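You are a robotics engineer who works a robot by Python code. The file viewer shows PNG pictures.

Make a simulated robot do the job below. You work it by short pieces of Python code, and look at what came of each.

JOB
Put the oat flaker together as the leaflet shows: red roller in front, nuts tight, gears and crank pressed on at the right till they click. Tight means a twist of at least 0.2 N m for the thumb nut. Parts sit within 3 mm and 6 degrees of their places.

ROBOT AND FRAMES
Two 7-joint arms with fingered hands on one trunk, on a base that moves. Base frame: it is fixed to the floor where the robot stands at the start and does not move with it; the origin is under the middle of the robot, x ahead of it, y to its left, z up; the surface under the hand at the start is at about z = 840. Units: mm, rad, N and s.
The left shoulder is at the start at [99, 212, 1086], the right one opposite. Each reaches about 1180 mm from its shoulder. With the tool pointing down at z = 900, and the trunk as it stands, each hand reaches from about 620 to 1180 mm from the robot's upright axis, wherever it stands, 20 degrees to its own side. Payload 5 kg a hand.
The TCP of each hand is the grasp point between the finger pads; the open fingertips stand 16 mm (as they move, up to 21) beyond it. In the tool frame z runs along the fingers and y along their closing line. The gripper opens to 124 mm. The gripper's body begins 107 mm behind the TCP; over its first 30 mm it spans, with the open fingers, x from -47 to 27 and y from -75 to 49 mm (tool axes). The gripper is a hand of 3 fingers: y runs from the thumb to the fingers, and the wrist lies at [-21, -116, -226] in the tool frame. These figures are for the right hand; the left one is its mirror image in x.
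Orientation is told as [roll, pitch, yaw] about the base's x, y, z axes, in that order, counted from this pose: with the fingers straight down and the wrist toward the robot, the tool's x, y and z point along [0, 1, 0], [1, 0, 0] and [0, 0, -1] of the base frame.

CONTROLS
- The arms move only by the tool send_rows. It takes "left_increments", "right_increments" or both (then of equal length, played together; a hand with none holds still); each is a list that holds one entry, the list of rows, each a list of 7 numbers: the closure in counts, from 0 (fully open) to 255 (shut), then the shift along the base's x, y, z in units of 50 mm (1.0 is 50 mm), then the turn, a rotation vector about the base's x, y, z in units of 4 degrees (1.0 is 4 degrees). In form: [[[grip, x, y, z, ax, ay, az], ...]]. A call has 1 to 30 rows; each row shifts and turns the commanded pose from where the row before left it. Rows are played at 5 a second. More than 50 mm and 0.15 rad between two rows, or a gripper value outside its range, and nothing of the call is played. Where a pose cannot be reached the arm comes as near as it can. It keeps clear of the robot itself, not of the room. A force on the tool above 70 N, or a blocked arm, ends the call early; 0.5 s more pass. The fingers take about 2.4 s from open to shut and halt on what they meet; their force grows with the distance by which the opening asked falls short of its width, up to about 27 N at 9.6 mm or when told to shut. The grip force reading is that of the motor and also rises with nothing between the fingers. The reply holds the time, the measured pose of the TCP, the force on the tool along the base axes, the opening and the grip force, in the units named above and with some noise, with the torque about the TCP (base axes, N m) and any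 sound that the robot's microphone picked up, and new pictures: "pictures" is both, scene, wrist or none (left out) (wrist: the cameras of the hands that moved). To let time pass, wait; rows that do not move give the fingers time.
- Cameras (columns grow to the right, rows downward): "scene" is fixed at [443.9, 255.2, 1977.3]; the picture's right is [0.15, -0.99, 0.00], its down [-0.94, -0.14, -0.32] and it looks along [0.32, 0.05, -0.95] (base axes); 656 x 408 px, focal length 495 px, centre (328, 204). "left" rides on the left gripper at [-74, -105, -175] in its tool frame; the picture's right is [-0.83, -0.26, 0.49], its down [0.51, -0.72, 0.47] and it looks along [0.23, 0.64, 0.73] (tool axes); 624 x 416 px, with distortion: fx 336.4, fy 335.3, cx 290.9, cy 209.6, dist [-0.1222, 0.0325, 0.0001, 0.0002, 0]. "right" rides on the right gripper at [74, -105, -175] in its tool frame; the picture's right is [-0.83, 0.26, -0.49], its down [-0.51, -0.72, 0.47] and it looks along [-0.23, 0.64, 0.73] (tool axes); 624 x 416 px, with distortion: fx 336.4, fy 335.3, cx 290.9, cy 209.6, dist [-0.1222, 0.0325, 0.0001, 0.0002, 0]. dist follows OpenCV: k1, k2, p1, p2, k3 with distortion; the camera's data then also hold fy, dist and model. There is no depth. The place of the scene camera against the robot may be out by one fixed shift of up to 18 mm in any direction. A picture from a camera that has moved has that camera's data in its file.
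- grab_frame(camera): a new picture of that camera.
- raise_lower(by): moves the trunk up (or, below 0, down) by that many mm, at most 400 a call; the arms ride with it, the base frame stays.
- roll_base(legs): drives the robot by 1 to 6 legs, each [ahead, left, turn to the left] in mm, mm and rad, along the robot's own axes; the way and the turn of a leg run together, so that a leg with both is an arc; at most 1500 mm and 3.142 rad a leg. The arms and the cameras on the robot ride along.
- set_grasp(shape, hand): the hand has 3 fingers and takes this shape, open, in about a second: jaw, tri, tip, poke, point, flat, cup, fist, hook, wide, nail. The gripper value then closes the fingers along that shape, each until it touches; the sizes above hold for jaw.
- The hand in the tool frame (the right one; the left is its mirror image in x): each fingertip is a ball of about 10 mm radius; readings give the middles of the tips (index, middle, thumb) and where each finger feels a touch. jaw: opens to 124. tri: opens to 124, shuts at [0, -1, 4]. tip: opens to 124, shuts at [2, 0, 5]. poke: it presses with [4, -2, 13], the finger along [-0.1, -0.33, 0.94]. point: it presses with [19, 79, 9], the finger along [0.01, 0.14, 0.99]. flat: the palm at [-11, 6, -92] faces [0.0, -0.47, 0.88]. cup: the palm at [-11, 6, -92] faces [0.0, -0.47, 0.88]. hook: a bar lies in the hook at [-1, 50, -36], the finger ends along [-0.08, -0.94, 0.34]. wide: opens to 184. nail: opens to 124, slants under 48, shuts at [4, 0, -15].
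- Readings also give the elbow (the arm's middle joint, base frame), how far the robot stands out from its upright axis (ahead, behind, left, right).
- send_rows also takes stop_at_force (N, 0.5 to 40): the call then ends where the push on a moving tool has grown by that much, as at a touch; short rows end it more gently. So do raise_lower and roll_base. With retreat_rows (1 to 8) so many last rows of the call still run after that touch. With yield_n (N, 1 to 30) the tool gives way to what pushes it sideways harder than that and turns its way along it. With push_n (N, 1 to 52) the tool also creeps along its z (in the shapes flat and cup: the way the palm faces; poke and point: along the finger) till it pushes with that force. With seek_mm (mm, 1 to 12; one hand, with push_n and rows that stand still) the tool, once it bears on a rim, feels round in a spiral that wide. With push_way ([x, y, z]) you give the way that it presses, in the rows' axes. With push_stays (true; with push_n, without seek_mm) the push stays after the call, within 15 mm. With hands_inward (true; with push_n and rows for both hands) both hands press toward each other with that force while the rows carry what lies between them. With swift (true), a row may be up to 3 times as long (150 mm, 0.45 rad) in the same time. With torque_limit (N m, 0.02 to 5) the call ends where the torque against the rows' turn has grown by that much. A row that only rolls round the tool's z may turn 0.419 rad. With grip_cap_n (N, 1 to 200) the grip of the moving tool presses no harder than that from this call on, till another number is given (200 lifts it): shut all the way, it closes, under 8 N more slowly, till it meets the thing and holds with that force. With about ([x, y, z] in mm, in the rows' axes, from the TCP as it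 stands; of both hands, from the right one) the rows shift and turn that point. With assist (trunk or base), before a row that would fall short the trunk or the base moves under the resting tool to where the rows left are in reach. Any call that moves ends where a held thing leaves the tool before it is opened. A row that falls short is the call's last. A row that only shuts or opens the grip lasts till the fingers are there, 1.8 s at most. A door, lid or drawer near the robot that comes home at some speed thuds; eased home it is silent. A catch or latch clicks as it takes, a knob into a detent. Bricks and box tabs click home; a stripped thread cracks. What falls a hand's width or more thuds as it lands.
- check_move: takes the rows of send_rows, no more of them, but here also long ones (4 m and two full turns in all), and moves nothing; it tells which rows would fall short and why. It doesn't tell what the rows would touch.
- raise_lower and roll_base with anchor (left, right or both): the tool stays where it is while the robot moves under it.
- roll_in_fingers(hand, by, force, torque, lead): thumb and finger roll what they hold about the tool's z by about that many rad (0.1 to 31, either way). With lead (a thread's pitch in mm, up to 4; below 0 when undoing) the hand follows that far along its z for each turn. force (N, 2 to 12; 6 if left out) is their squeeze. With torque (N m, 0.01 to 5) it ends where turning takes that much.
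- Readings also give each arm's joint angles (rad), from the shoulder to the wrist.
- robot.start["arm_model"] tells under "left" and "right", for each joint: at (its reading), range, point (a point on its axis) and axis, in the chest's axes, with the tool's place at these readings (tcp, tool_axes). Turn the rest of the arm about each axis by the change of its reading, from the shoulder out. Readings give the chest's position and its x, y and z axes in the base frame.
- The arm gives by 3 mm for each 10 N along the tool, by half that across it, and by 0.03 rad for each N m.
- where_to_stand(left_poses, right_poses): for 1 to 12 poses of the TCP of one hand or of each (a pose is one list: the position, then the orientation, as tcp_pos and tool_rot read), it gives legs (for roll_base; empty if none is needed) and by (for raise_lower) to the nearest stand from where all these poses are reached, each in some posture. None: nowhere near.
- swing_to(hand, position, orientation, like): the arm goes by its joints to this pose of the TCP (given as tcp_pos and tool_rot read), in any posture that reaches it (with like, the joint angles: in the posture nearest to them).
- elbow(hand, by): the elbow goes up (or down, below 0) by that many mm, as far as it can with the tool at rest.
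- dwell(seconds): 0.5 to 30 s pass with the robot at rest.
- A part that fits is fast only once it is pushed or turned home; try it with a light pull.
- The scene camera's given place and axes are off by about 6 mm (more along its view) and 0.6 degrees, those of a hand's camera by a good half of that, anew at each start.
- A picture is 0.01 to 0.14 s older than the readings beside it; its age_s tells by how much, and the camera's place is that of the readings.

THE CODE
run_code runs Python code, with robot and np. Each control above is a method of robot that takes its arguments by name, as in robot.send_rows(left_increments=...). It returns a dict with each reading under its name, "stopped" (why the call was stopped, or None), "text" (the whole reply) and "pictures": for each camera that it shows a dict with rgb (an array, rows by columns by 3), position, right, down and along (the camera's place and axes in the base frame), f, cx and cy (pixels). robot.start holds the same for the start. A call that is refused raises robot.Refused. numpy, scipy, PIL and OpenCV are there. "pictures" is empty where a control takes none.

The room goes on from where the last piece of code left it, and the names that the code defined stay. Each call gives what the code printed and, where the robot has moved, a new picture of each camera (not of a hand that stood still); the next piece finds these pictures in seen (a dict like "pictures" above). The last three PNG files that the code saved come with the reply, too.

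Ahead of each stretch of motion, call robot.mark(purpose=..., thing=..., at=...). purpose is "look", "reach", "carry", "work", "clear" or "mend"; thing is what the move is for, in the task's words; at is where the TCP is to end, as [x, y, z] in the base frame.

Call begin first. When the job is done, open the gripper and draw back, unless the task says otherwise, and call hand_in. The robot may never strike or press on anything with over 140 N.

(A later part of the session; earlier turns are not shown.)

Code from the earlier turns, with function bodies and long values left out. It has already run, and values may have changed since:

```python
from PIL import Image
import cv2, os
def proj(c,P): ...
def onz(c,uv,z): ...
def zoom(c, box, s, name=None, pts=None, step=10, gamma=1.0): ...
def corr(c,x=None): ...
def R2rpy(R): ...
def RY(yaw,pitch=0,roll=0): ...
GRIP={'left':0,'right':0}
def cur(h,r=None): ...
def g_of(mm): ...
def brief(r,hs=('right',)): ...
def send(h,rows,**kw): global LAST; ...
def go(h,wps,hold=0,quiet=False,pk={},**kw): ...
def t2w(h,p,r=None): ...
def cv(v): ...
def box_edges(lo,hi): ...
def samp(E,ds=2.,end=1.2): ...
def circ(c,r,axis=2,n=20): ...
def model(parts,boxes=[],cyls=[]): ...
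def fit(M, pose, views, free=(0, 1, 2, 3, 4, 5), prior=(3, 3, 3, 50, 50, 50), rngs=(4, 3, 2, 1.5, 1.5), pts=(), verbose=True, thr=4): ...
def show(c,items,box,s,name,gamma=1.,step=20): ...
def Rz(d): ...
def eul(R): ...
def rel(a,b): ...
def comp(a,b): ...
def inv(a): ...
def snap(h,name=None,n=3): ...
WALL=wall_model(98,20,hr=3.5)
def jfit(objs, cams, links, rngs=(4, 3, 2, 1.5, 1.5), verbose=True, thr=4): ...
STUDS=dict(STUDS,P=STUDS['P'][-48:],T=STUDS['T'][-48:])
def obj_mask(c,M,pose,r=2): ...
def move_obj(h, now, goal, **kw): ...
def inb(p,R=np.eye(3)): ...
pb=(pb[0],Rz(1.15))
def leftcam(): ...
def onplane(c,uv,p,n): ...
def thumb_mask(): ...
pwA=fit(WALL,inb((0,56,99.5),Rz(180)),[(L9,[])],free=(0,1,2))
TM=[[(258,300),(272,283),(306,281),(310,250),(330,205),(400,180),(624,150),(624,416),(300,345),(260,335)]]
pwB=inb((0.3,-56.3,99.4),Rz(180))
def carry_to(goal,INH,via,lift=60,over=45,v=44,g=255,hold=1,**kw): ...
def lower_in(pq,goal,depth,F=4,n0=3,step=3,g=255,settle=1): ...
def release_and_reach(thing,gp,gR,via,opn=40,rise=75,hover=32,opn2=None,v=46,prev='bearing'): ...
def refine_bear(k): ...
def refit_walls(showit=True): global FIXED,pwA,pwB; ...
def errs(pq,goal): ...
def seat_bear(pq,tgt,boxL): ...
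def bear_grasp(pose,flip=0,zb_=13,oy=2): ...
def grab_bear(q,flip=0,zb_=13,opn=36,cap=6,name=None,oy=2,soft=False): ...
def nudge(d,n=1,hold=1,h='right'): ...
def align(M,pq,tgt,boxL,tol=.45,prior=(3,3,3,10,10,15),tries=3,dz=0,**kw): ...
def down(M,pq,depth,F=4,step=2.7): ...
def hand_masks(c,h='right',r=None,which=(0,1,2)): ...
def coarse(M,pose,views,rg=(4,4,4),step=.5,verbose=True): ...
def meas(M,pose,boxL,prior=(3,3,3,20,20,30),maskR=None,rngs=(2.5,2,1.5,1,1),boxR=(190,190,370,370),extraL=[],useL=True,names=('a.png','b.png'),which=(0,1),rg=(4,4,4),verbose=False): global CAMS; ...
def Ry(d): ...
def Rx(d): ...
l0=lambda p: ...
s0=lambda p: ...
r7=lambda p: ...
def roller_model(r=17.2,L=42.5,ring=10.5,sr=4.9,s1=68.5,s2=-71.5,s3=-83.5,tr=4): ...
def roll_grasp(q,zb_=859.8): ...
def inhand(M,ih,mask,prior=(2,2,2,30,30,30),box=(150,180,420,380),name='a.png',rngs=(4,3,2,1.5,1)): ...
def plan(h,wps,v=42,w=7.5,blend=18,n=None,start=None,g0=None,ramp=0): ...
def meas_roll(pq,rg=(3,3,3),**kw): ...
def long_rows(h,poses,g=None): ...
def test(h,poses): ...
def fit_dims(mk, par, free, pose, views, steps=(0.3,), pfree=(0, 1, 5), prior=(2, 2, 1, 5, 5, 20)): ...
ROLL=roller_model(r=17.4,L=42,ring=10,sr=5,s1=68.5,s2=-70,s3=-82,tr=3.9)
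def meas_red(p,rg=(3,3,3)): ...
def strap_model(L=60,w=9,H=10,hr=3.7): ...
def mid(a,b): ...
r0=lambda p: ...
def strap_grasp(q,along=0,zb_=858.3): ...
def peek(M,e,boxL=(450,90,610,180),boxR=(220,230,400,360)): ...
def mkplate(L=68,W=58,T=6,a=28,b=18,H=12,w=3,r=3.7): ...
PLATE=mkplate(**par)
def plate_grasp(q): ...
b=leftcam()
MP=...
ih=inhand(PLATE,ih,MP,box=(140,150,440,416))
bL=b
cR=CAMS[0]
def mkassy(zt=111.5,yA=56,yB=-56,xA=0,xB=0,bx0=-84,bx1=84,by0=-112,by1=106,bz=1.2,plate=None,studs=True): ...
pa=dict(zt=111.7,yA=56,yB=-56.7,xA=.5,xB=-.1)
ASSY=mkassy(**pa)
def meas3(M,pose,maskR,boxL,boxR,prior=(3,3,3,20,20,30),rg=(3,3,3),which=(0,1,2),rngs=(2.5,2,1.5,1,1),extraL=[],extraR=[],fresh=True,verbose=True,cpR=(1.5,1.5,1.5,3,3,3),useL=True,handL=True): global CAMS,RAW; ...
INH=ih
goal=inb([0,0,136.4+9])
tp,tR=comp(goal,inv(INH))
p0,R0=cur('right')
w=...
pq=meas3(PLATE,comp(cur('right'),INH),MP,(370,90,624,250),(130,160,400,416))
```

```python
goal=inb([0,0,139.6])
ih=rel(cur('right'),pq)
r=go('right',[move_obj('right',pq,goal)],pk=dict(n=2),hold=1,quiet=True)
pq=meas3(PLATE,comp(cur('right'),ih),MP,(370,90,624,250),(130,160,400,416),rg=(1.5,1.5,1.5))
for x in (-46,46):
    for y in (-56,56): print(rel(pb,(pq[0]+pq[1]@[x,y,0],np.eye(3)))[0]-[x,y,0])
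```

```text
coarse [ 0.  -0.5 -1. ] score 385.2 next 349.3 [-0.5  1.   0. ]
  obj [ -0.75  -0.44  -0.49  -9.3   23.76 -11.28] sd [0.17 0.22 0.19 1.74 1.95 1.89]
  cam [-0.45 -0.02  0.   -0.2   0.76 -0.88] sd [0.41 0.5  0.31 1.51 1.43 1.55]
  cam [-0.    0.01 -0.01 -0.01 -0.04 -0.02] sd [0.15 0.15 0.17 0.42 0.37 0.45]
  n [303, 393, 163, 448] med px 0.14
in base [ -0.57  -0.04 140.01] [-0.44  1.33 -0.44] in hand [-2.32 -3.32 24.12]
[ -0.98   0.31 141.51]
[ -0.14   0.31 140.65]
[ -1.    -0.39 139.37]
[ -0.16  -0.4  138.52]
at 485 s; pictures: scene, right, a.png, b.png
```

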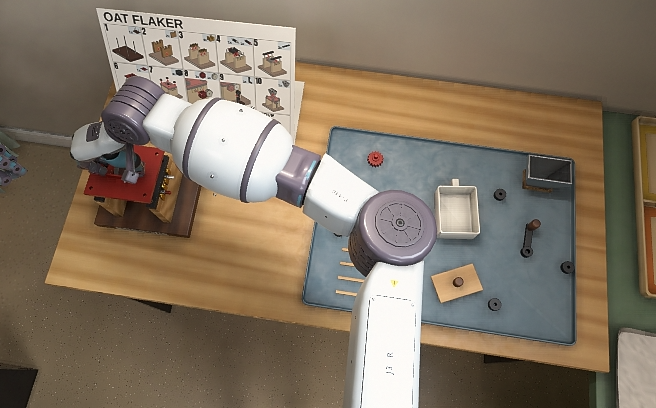

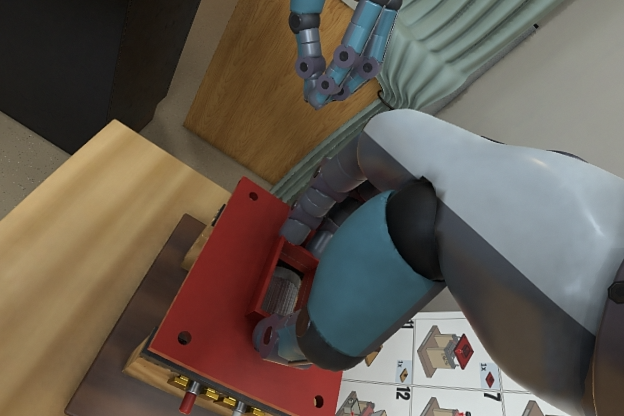

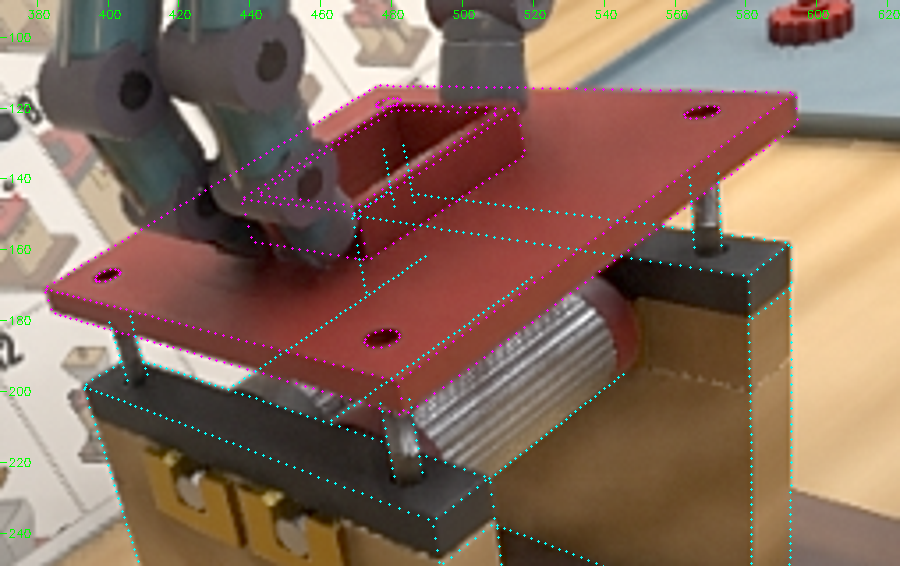

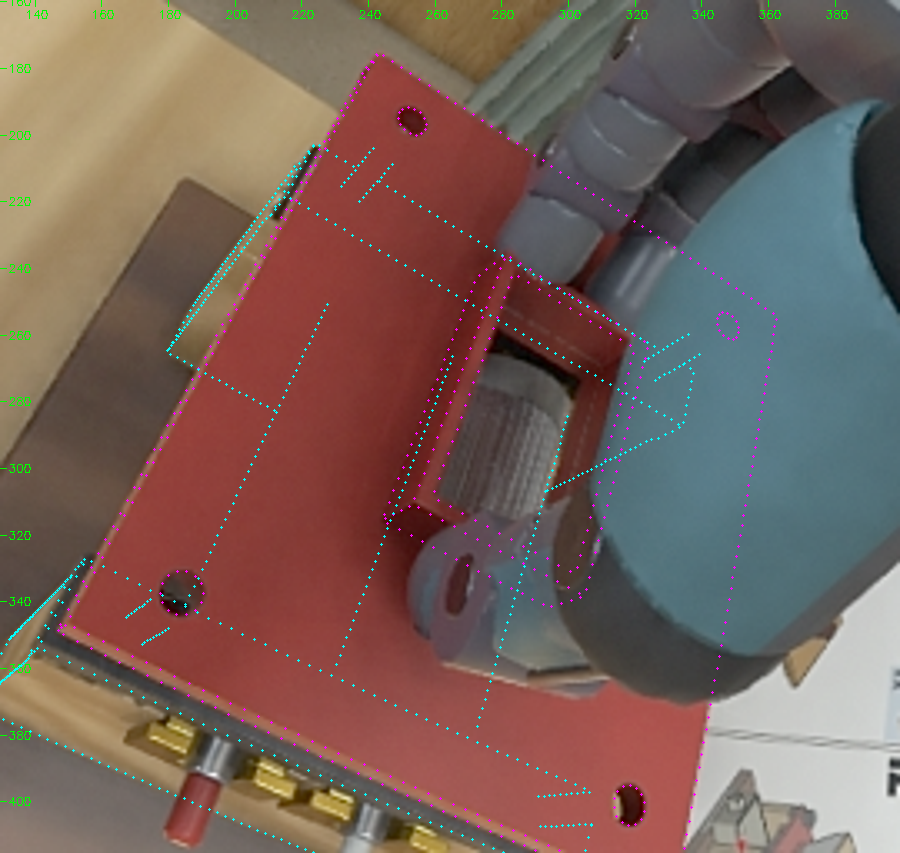

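```python
goal=inb([-.05,0,139.6],Rz(-.1)@Ry(.8)@Rx(-.3))
e=lower_in(pq,goal,10,F=4.5,n0=1,step=2.5)
pq=meas3(PLATE,e,MP,(370,90,624,250),(130,160,400,416),rg=(2,2,3))
```

```text
t 488.8 stopped: None
  right p [766.1, 730.8, 1018.6] rpy [-1.2  -0.52 91.79] F [0.0, 1.1, -1.8] T [0.03, 0.04, -0.02] open 48.6 ff 19.9
   tips [[8.1, 33.8, 6.0], [-16.2, 34.0, 6.1], [-0.4, -39.5, 4.1]] elbow [651.8, 195.3, 1219.8] q [1.812, 0.068, -1.473, 1.426, 1.581, -1.0, -0.318]
   > right_touch: [[8.3, 27.5, 4.8], [-15.6, 26.4, 6.4], [-0.9, -30.8, 3.8]]
   > right joints allow a turn about the tool's z of: [2.967, -1.571]
  expected in base [ -1.71  -1.17 129.44]
  coarse [ 1.5  0.5 -0.5] score 406.3 next 377.7 [ 2.  -1.  -1.5]
  obj [-0.08 -0.07 -0.33 -2.68  8.88  6.59] sd [0.18 0.22 0.22 1.93 2.19 1.89]
  cam [-0.4   0.41  0.8  -0.03 -0.11  0.26] sd [0.43 0.52 0.33 1.58 1.53 1.6 ]
  cam [-0.    0.01 -0.02  0.   -0.05 -0.06] sd [0.15 0.15 0.17 0.43 0.37 0.45]
  n [294, 398, 135, 382] med px 0.14
in base [ -0.28  -0.77 128.61] [-0.51  1.21  0.33] in hand [-3.74 -2.93 24.98]
at 490 s; pictures: scene, right, a.png, b.png
```

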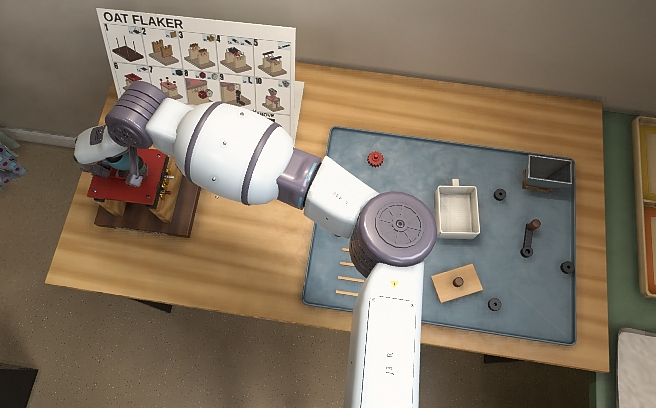

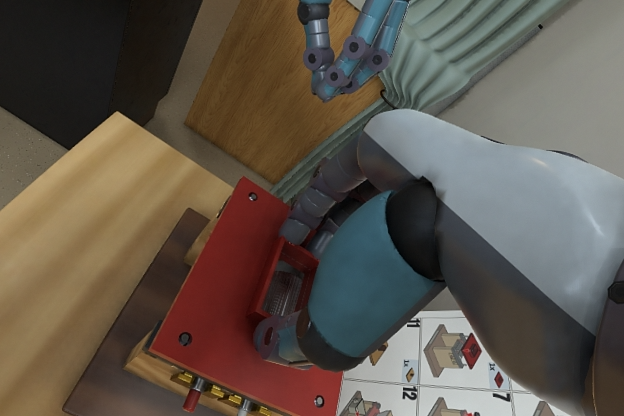

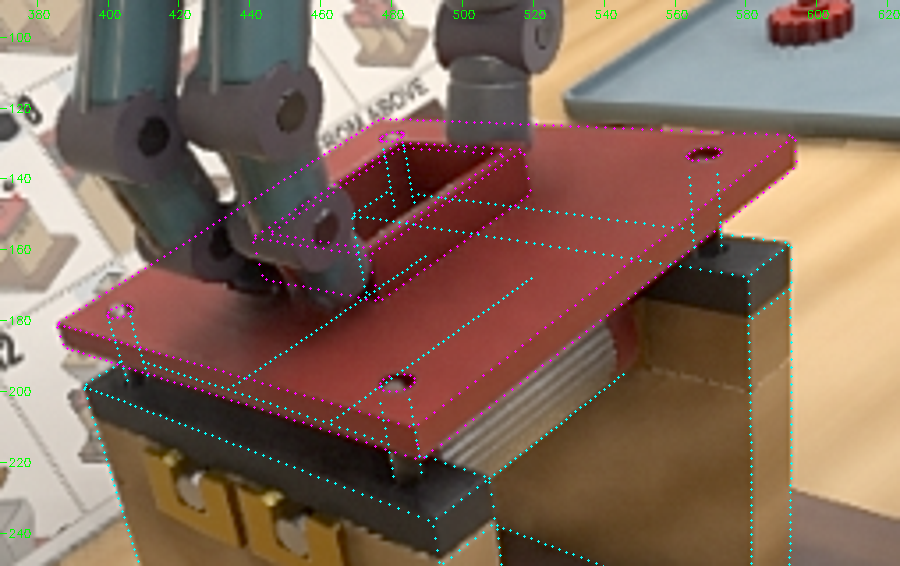

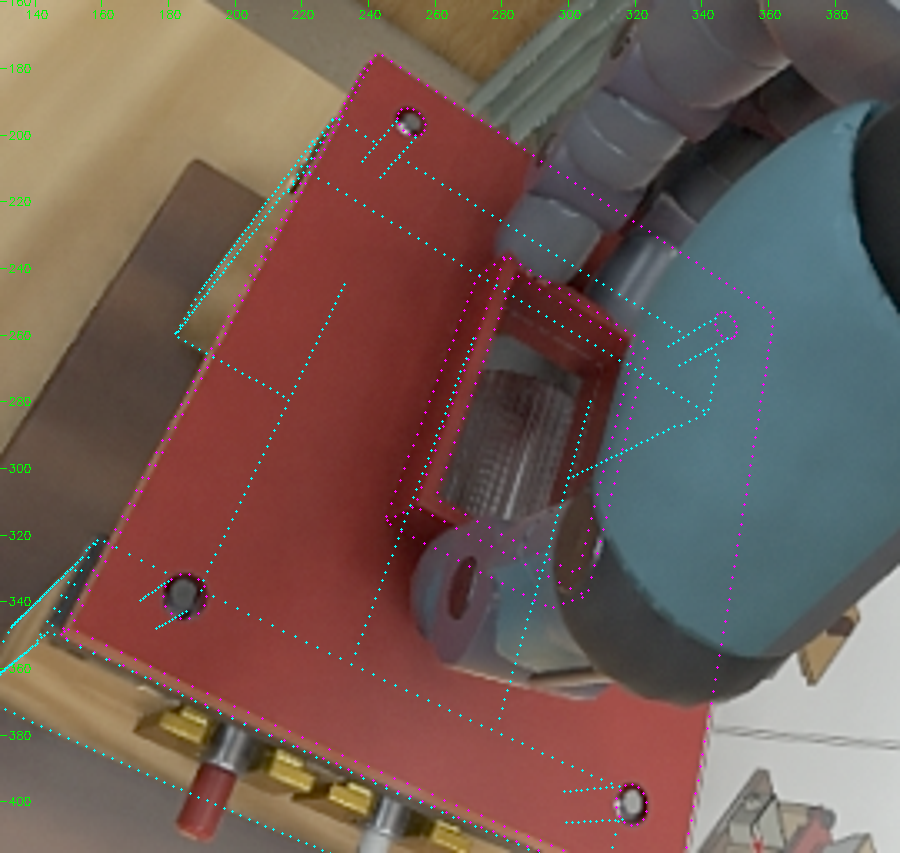

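```python
ih=rel(cur('right'),pq)
r=send('right',[[255,.3/50/5,.5/50/5,-20/5/50,0,0,0]]*5,stop_at_force=8);brief(r)
pq=meas3(PLATE,comp(cur('right'),ih),MP,(370,90,624,250),(130,160,400,416),rg=(2,2,3))
```

```text
t 492.9 stopped: None
  right p [765.5, 731.8, 1001.5] rpy [-1.32 -0.57 91.79] F [1.0, 1.0, 3.0] T [-0.01, -0.04, -0.05] open 49.1 ff 20.1
   tips [[8.1, 33.8, 6.0], [-16.2, 34.1, 4.9], [-0.4, -39.5, 4.1]] elbow [647.8, 198.2, 1212.6] q [1.789, 0.063, -1.48, 1.414, 1.566, -0.986, -0.328]
   > right_touch: [[7.8, 26.3, 5.0], [-15.7, 26.8, 4.6], [0.7, -31.0, 4.0]]
   > right joints allow a turn about the tool's z of: [2.793, -1.571]
  coarse [1.  0.5 1. ] score 368.6 next 343.8 [ 1.5 -1.   0. ]
  obj [  0.46  -0.16  -0.12   4.66 -18.21  -6.09] sd [0.17 0.22 0.26 2.22 2.51 2.04]
  cam [-0.27  0.31  0.57  0.24 -0.23 -0.2 ] sd [0.45 0.51 0.35 1.64 1.6  1.64]
  cam [-0.   -0.03 -0.03  0.02 -0.05 -0.06] sd [0.16 0.17 0.17 0.45 0.38 0.46]
  n [286, 361, 158, 304] med px 0.12
in base [  0.66   0.58 112.4 ] [-0.21  0.05 -0.01] in hand [-5.23 -2.63 24.13]
at 494 s; pictures: scene, right, a.png, b.png
```

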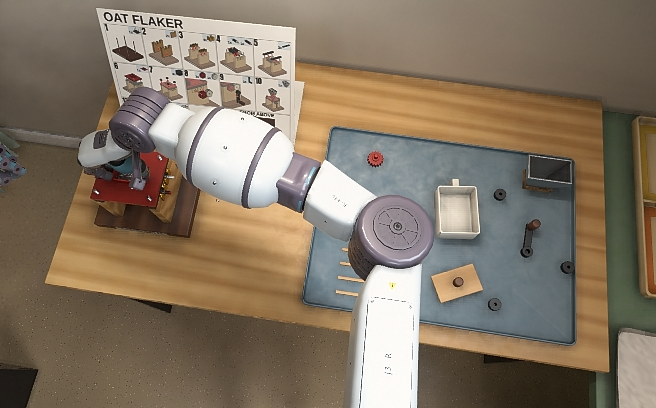

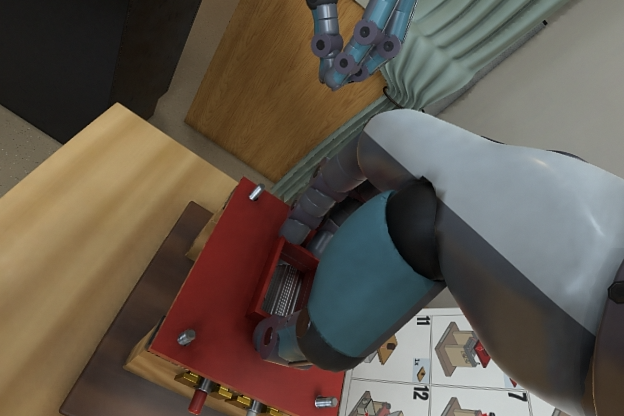

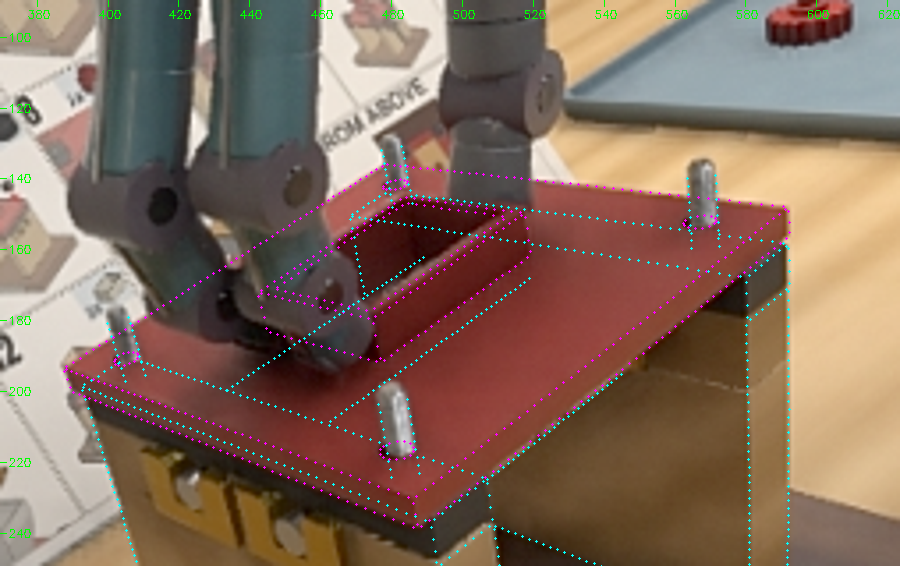

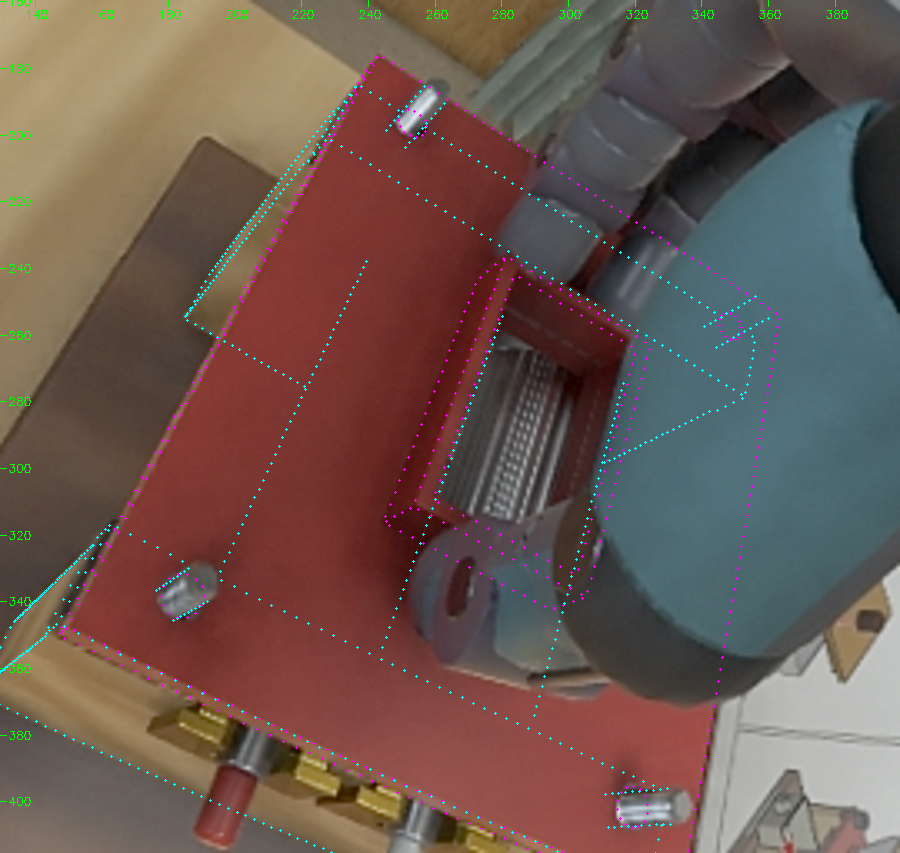

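```python
pPl=pq
def mknut(r=13,h=14,ri=3.3):
    return model([circ(np.array([0,0,h]),r,2,36),circ(np.array([0,0,0.]),r,2,36),circ(np.array([0,0,h]),ri,2,12)],cyls=[(np.zeros(3),r,2,0,h)])
c22,c23,c21=cv('R22'),cv('R23'),cv('R21')
n1=(np.array([754.9,280.6,846.5]),np.eye(3))
NUT=mknut(13,15)
n1=fit(NUT,n1,[(c22,[]),(c23,[])],free=(0,1))
pn=fit_dims(mknut,dict(r=13,h=15,ri=3.3),['r','h','ri'],n1,[(c22,[]),(c23,[]),(cv('L0'),[]),(cv('R19'),[])],pfree=(0,1,2),prior=(2,2,1,5,5,20))
NUT=mknut(**pn)
ims=[]
def crop(c,M,pose,h=30,s=8,gamma=.55):
    u=proj(c,pose[0][None]+[0,0,7])[0];box=(int(u[0]-h),int(u[1]-h),int(u[0]-h)+2*h,int(u[1]-h)+2*h);show(c,[(M,pose)],box,s,'t.png',gamma);return np.array(Image.open('t.png'))
NP={}
for k,p,c in (('n1',n1[0],c22),('n1b',n1[0],c23),('n2',(898.1,-78.7,846.5),c21),('n3',(641.3,-78.9,846.5),c21)):
    NP[k]=fit(NUT,(np.array(p),np.eye(3)),[(c,[])],free=(0,1));print(k,NP[k][0]);ims.append(crop(c,NUT,NP[k]))
Image.fromarray(np.vstack([np.hstack(ims[:2]),np.hstack(ims[2:])])).save('a.png')
```

```text
fit dx [1.26 0.53 0.   0.   0.   0.  ] sd [0.07 0.06] n [76, 76] med px 0.595
{'r': np.float64(13.41), 'h': np.float64(11.86), 'ri': np.float64(3.52)} [[756.0, 282.2, 847.0], [756.9, 281.0, 848.2], [757.9, 279.3, 846.5], [758.3, 281.2, 846.6]]
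fit dx [-0.01  1.14  0.    0.    0.    0.  ] sd [0.08 0.07] n [75] med px 0.28
n1 [756.15 282.27 846.5 ]
fit dx [1.27 0.27 0.   0.   0.   0.  ] sd [0.08 0.07] n [75] med px 0.34
n1b [757.43 281.41 846.5 ]
fit dx [ 1.01 -0.53  0.    0.    0.    0.  ] sd [0.37 0.27] n [33] med px 0.31
n2 [899.11 -79.23 846.5 ]
fit dx [-0.98  3.61  0.    0.    0.    0.  ] sd [0.07 0.09] n [76] med px 0.165
n3 [640.32 -75.29 846.5 ]
at 494 s; pictures: t.png, a.png
```

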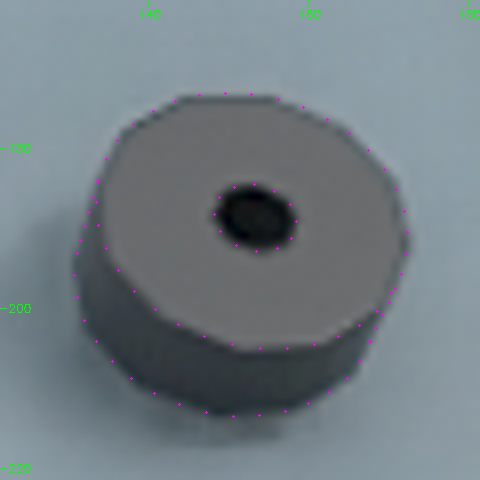

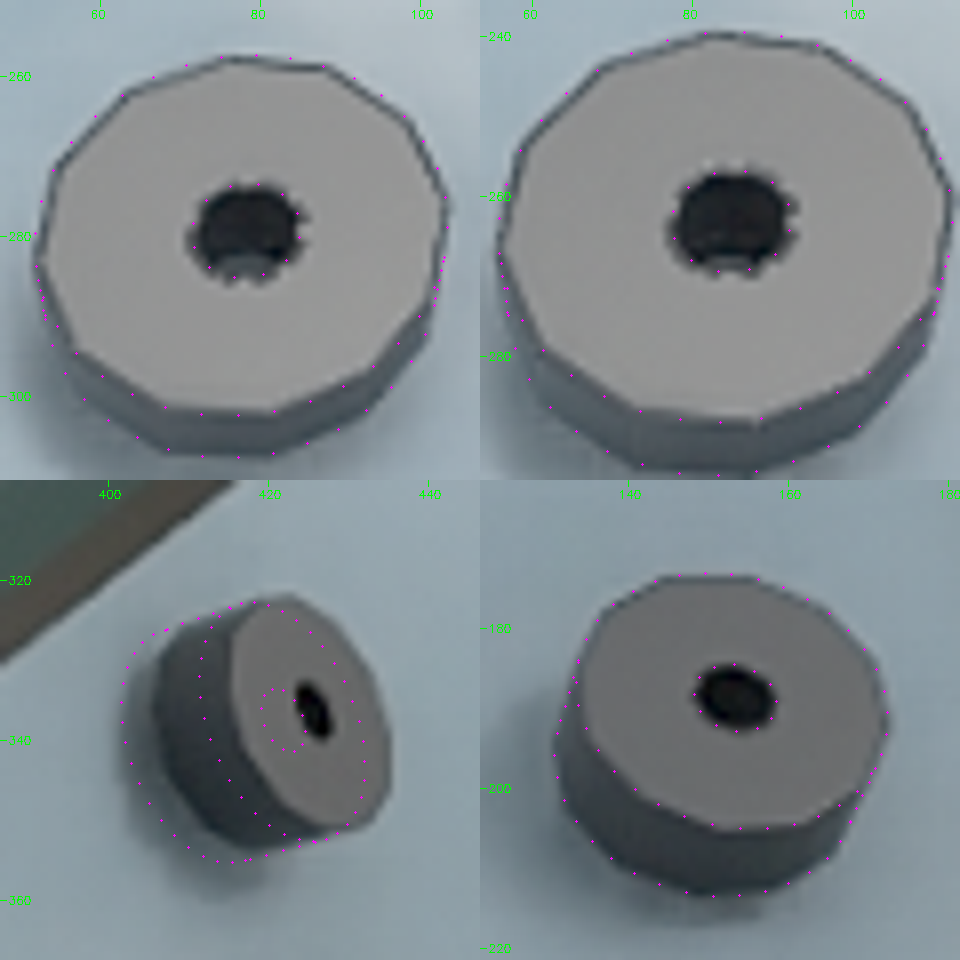

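```python
ims=[];obs=[]
for k in ['R22','R23','L0','R19','R21','R13','R15','R7']:
    c=cv(k);u=proj(c,np.array([[756,281,856.]]))[0];h=int(max(12,336*17/np.linalg.norm(c['position']-[756,281,856])*1.25))
    box=(int(u[0]-h),int(u[1]-h),int(u[0]-h)+2*h,int(u[1]-h)+2*h)
    pts=proj(c,np.array([[756,281,z] for z in (859,862.5)]))
    ims.append(cv2.resize(zoom(c,box,320/(2*h),gamma=.5,pts=pts,step=5),(320,320)))
Image.fromarray(np.vstack([np.hstack(ims[:4]),np.hstack(ims[4:])])).save('a.png')
```

```text
at 494 s; pictures: a.png
```

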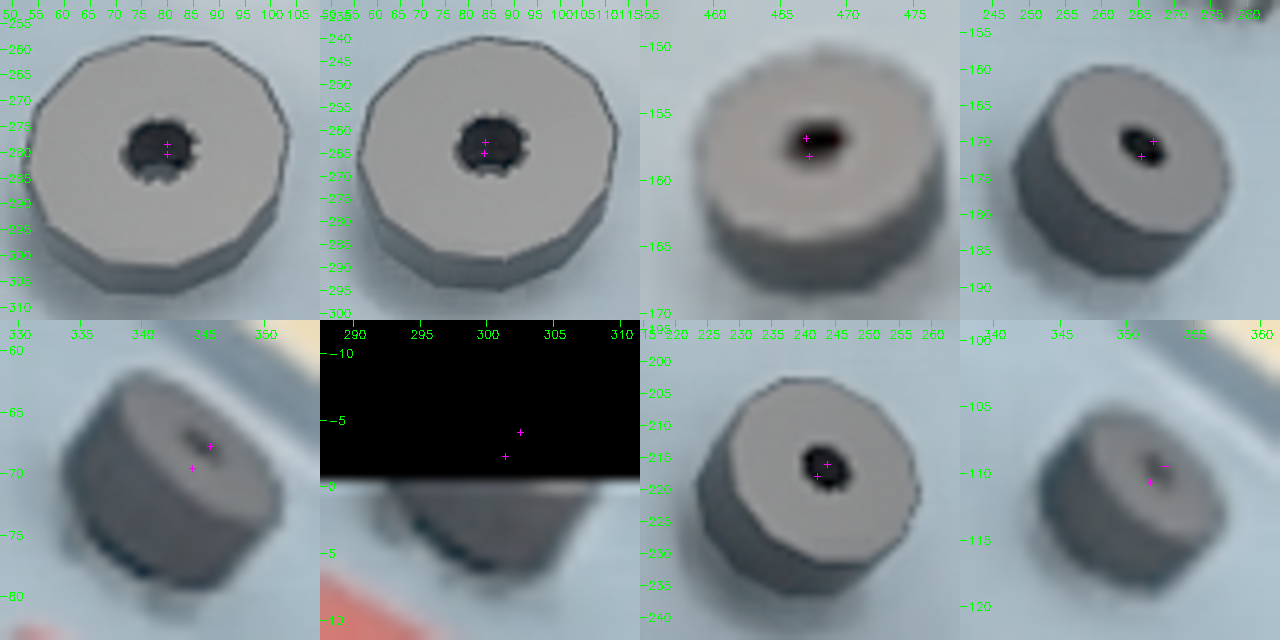

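```python
def mknut(r=13.1,h=15,ri=3.5,h0=3):
    return model([circ(np.array([0,0,h]),r,2,36),circ(np.array([0,0,h0]),r,2,36),circ(np.array([0,0,h]),ri,2,12)],cyls=[(np.zeros(3),r,2,h0,h)])
NUT=mknut()
n1=fit(NUT,(np.array([756.,281,846.7]),np.eye(3)),[(c22,[]),(c23,[]),(cv('R15'),[])],free=(0,1));print(n1[0])
print('stick',onz(c22,(47,355),852),onz(c22,(135,411),852))
p0,R0=cur('right')
robot.mark(purpose='clear',thing='top plate',at=(p0+[0,0,50]).tolist())
r=send('right',[[g_of(70),0,0,0,0,0,0]]);print(r['right_opening'],r['right_force'])
gp=n1[0]+[0,0,16]
robot.mark(purpose='reach',thing='first thumb nut',at=gp.tolist())
r=go('right',[(p0+[0,0,55],None,g_of(75)),(np.array([765,520,1040.]),RY(65),g_of(100)),(gp+[0,15,110],RY(45),0),(gp+[0,0,60],RY(45),0)],pk=dict(v=46,blend=14))
r=robot.set_grasp(shape='tip',hand='right');LAST=r;GRIP['right']=0;brief(r)
r=go('right',[(gp+[0,0,24],RY(45),g_of(40))],pk=dict(n=7),hold=1)
a=corr(snap('right','R24',2));b=leftcam()
n1=fit(NUT,n1,[(a,hand_masks(a,which=(0,2))+TM)],free=(0,1))
show(a,[(NUT,n1)],(180,150,420,400),3.6,'a.png',.6)
show(b,[(PLATE,pPl),(ASSY,pb)],(370,110,624,270),3.6,'b.png',.6)
```

```text
fit dx [ 0.11 -0.16  0.    0.    0.    0.  ] sd [0.06 0.05] n [67, 72, 76] med px 0.335
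[756.11 280.84 846.7 ]
stick [717.36 267.49 852.  ] [718.59 212.43 852.  ]
70.2 [0.4, -0.3, 0.9]
t 499.7 stopped: None
  right p [755.3, 282.5, 918.6] rpy [ 0.11  0.17 45.21] F [0.1, -0.9, -0.9] T [-0.03, 0.01, 0.01] open 116.6 ff 0.0
   tips [[9.2, 71.5, 4.4], [-15.0, 70.2, 4.7], [0.9, -73.1, 1.7]] elbow [459.3, -186.0, 1201.6] q [1.67, 0.981, -1.548, 2.068, 1.082, -0.848, 0.407]
   > right joints allow a turn about the tool's z of: [2.443, -3.316]
t 500.8 stopped: None
  right p [755.3, 282.7, 918.6] rpy [ 0.    0.17 45.21] F [0.3, 0.2, -0.2] T [0.03, 0.0, 0.01] open 112.4 ff 0.0
   tips [[0.3, 65.9, 5.5], [-13.7, -3.1, -51.3], [0.9, -73.1, 1.7]] elbow [459.3, -186.0, 1201.6] q [1.67, 0.981, -1.548, 2.068, 1.08, -0.848, 0.408]
t 503.1 stopped: None
  right p [759.3, 278.2, 888.5] rpy [ 0.4  -0.17 44.63] F [-0.6, 0.2, 0.1] T [-0.04, -0.01, 0.0] open 40.5 ff 0.0
   tips [[0.5, 27.1, 5.0], [-13.2, -4.4, -57.3], [-0.4, -33.0, 3.5]] elbow [451.7, -186.9, 1188.5] q [1.621, 0.976, -1.555, 2.037, 1.042, -0.805, 0.407]
   > right joints allow a turn about the tool's z of: [2.443, -3.316]
fit dx [ 0.27 -0.    0.    0.    0.    0.  ] sd [0.12 0.14] n [45] med px 0.155
at 504 s; pictures: scene, right, a.png, b.png
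```

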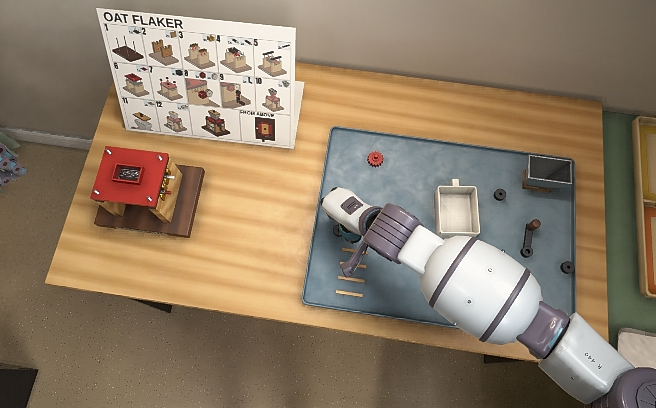

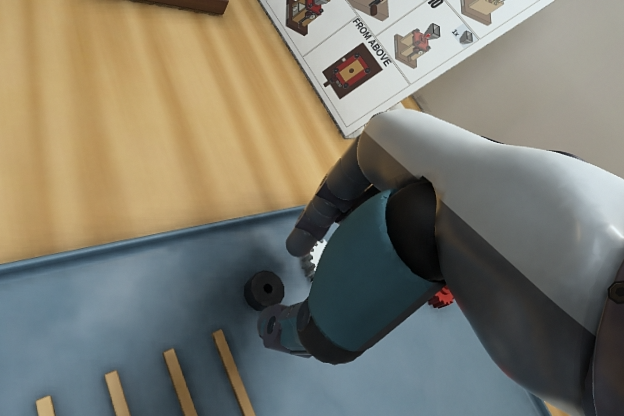

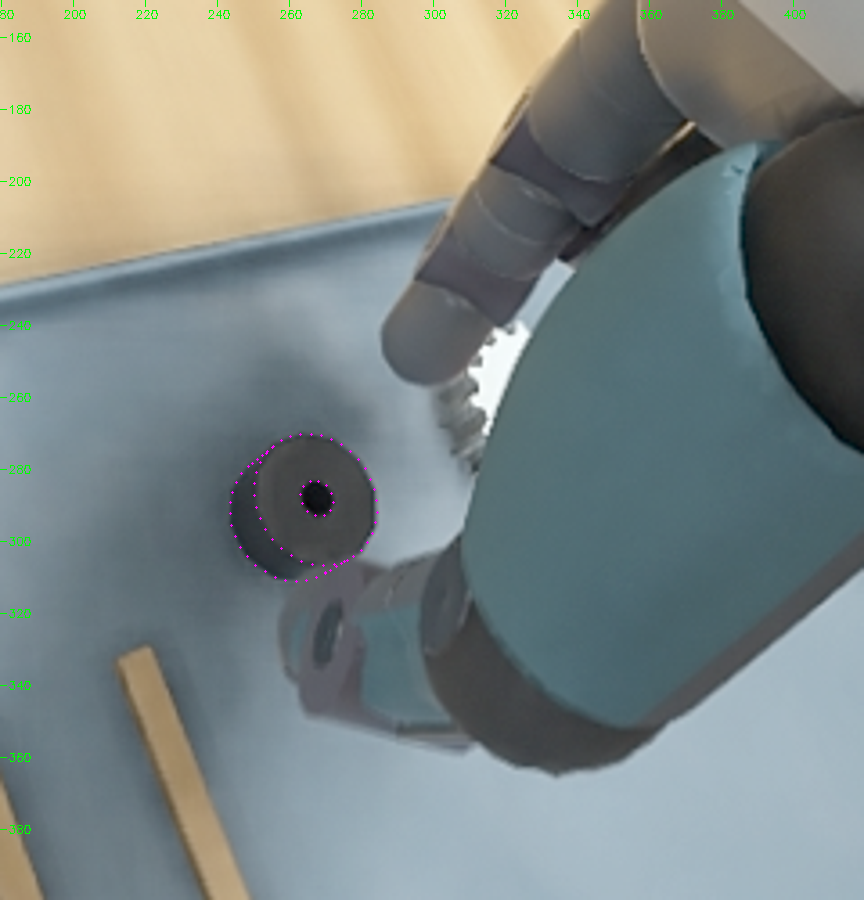

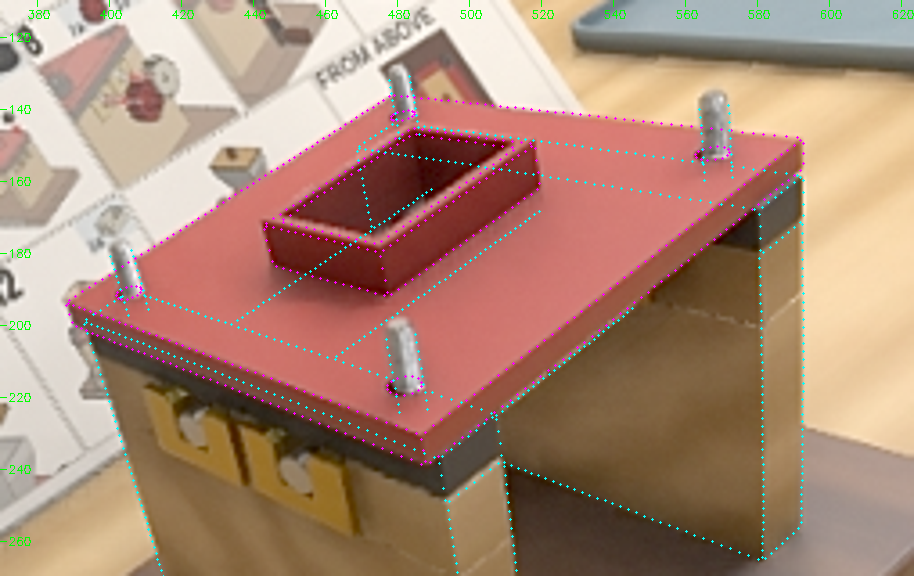

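```python
def nut_grasp(n,yaw,dz=17.3):
    R=RY(yaw);return n[0]+R@[0,2.5,0]+[0,0,dz],R
gp,gR=nut_grasp(n1,45)
robot.mark(purpose='reach',thing='first thumb nut',at=gp.tolist())
r=go('right',[(gp+[0,0,10],gR,g_of(37))],pk=dict(n=2),quiet=True)
r=go('right',[(gp,gR,g_of(37))],pk=dict(n=3),stop_at_force=3)
a=corr(snap('right',None,1))
MN=[np.array([(280,250),(284,232),(310,190),(460,190),(460,290),(365,355),(335,365),(300,358),(262,347),(256,322),(262,308),(280,300),(308,297),(312,262),(296,262)],np.float32)]
q2=fit(NUT,n1,[(a,MN)],free=(0,1))
show(a,[(NUT,q2)],(220,210,360,350),6,'a.png',.6)
print(rel(cur('right'),q2)[0])
```

```text
t 506.7 stopped: None
  right p [759.7, 283.6, 863.2] rpy [-0.17 -0.17 45.15] F [-0.5, -0.1, 0.4] T [-0.03, -0.02, 0.03] open 37.5 ff 0.1
   tips [[1.2, 27.6, 5.0], [-13.2, -4.4, -57.3], [0.3, -28.5, 3.4]] elbow [460.6, -176.8, 1181.2] q [1.599, 0.955, -1.583, 2.012, 0.988, -0.773, 0.421]
   > right joints allow a turn about the tool's z of: [2.443, -3.316]
fit dx [-1.05  0.41  0.    0.    0.    0.  ] sd [0.11 0.11] n [56] med px 0.14
[ 1.48 -4.79 16.48]
at 507 s; pictures: scene, right, a.png
```

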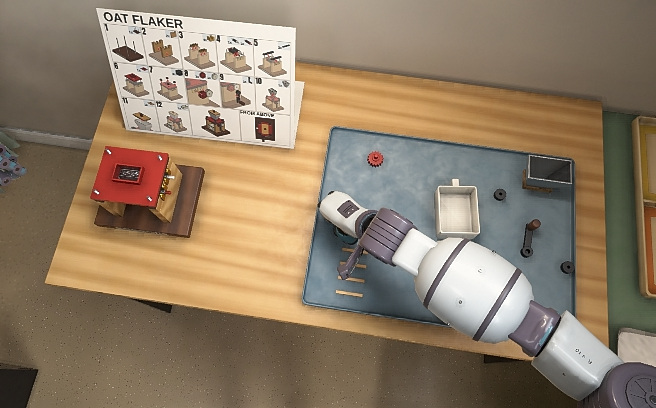

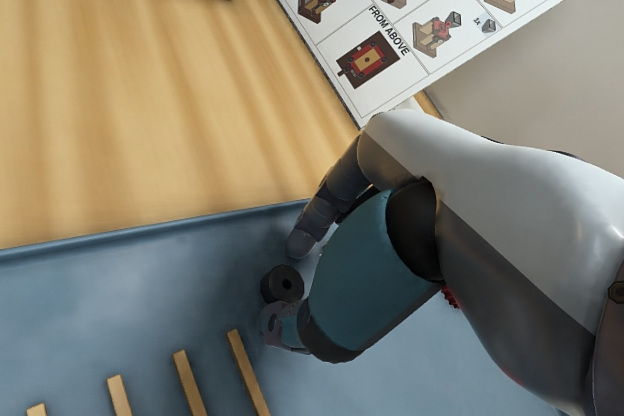

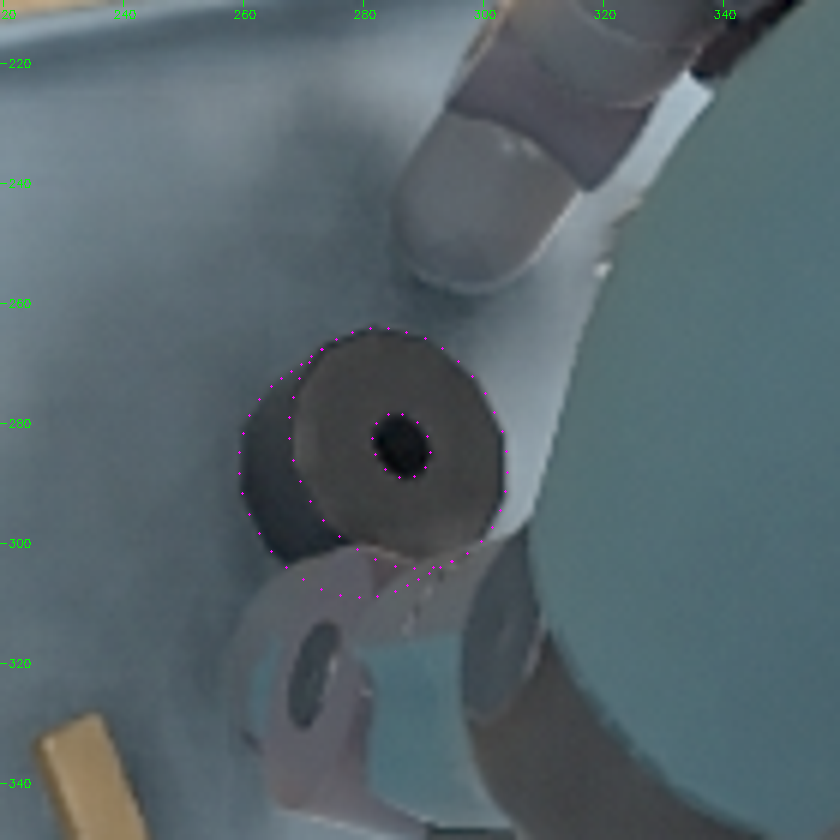

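```python
p0,R0=cur('right');d=R0@[.7,-3,0]
r=send('right',[[g_of(34)]+(d/50).tolist()+[0,0,0],[255,0,0,0,0,0,0],[255,0,0,0,0,0,0]],grip_cap_n=8);brief(r)
robot.mark(purpose='carry',thing='first thumb nut',at=inb([46,-56,150])[0].tolist())
r=go('right',[(cur('right')[0]+[0,0,25],None,255)],pk=dict(n=3),hold=1)
MN=[np.array([(278,255),(282,238),(310,190),(460,190),(460,290),(365,355),(335,365),(300,358),(262,347),(256,316),(264,301),(280,294),(308,291),(312,270),(290,268)],np.float32)]
ih=(np.array([.5,-1.5,16.5]),rel(cur('right'),n1)[1])
ih=inhand(NUT,ih,MN,prior=(2,2,1,60,60,.01),box=(220,210,360,350));print(eul(comp(cur('right'),ih)[1]))
```

```text
t 510.8 stopped: None
  right p [756.9, 281.3, 863.2] rpy [-0.17 -0.29 45.15] F [0.3, -0.6, 0.4] T [0.03, -0.02, 0.0] open 21.8 ff 8.0
   tips [[1.0, 18.4, 5.1], [-13.6, -5.7, -61.6], [0.0, -22.2, 3.4]] elbow [458.1, -181.8, 1182.6] q [1.595, 0.958, -1.583, 2.018, 0.983, -0.773, 0.424]
   > left_mean force: [0.11, -0.07, -0.32]
   > right_mean force: [-0.28, -0.01, 0.38]
   > right_touch: [[1.8, 12.4, 5.1], -, [0.4, -12.9, 2.6]]
   > right joints allow a turn about the tool's z of: [2.443, -3.316]
t 512.1 stopped: None
  right p [755.9, 281.5, 889.2] rpy [-0.17 -0.29 45.15] F [-0.2, 0.2, -0.6] T [-0.01, 0.0, -0.01] open 21.1 ff 7.9
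   tips [[1.0, 18.4, 5.1], [-11.5, -3.8, -71.2], [0.0, -22.2, 3.4]] elbow [456.6, -184.5, 1191.6] q [1.621, 0.972, -1.562, 2.046, 1.021, -0.806, 0.417]
   > right_touch: [[1.9, 10.8, 4.9], -, [-0.2, -14.2, 3.6]]
   > right joints allow a turn about the tool's z of: [2.443, -3.316]
t 512.1 in hand [ 0.19 -0.65 16.15] world rot [-2.09  0.08 -0.  ]
[-2.09  0.08 -0.  ]
at 513 s; pictures: scene, right, a.png
```

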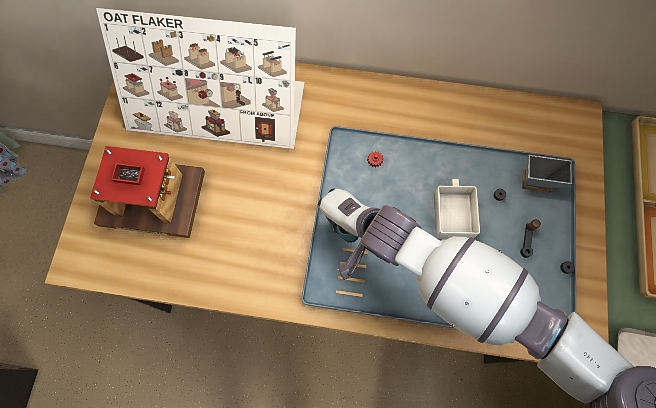

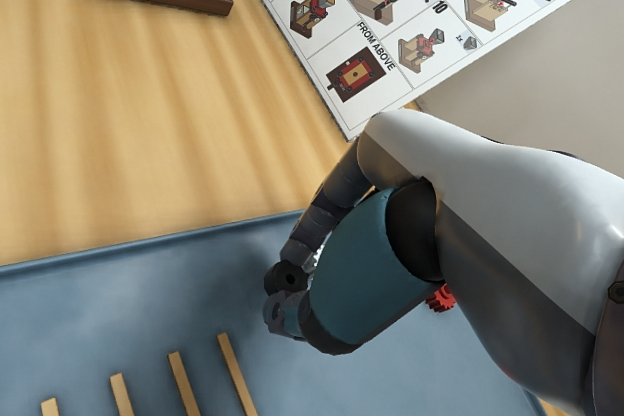

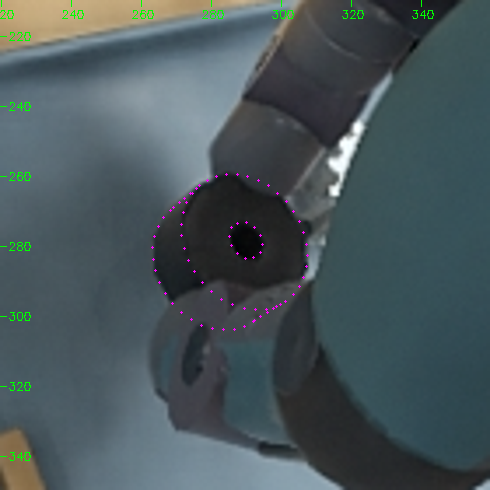

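```python
ASSY=mkassy(**pa,plate=pPl)
INH=(ih[0],RY(45).T)
def nut_carry(stud,yaw,ihp,via,hov=9,lift=50):
    tR=RY(yaw);tp=inb([stud[0],stud[1],136.4+hov])[0]-tR@ihp;p0,_=cur('right')
    return go('right',[(p0+[0,0,lift],None,255)]+via+[(tp+[0,-12,30],tR),(tp,tR)],pk=dict(v=44,blend=16),hold=1)
r=nut_carry((46,-56),45,ih[0],[(np.array([795,520,1040.]),RY(45))])
pq=meas3(NUT,(t2w('right',ih[0]),np.eye(3)),MN,(440,80,530,170),(220,210,360,350),prior=(3,3,2,40,40,0),which=(0,2))
```

```text
t 517.9 stopped: None
  right p [818.4, 676.4, 1025.3] rpy [-0.11  0.06 45.09] F [0.6, -0.2, -0.4] T [0.01, -0.04, 0.0] open 21.0 ff 8.1
   tips [[1.0, 18.4, 5.1], [-12.3, -2.2, -70.8], [1.5, -22.0, 3.1]] elbow [649.4, 147.5, 1231.8] q [1.841, 0.159, -1.504, 1.595, 1.04, -1.112, 0.723]
   > right_touch: [[1.8, 12.4, 4.3], -, [0.0, -13.5, 2.9]]
   > right joints allow a turn about the tool's z of: [2.443, -2.443]
  coarse [-0.5  0.   1. ] score 69.0 next 60.8 [ 0.5  0.  -0.5]
  obj [-0.27 -0.37 -0.11 -5.52  9.45  0.  ] sd [ 0.43  0.36  0.29 22.   21.42  0.  ]
  cam [-0.18  0.09 -0.32  0.41  1.12  0.21] sd [0.29 0.38 0.24 1.39 1.14 1.01]
  cam [-0.   -0.02 -0.02  0.02 -0.04 -0.02] sd [0.15 0.13 0.16 0.41 0.37 0.43]
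  n [45, 54, 670, 851] med px 0.15
in base [ 45.26 -54.24 144.97] [-0.32  0.54 -1.15] in hand [ 0.48 -1.45 15.26]
at 519 s; pictures: scene, right, a.png, b.png
```

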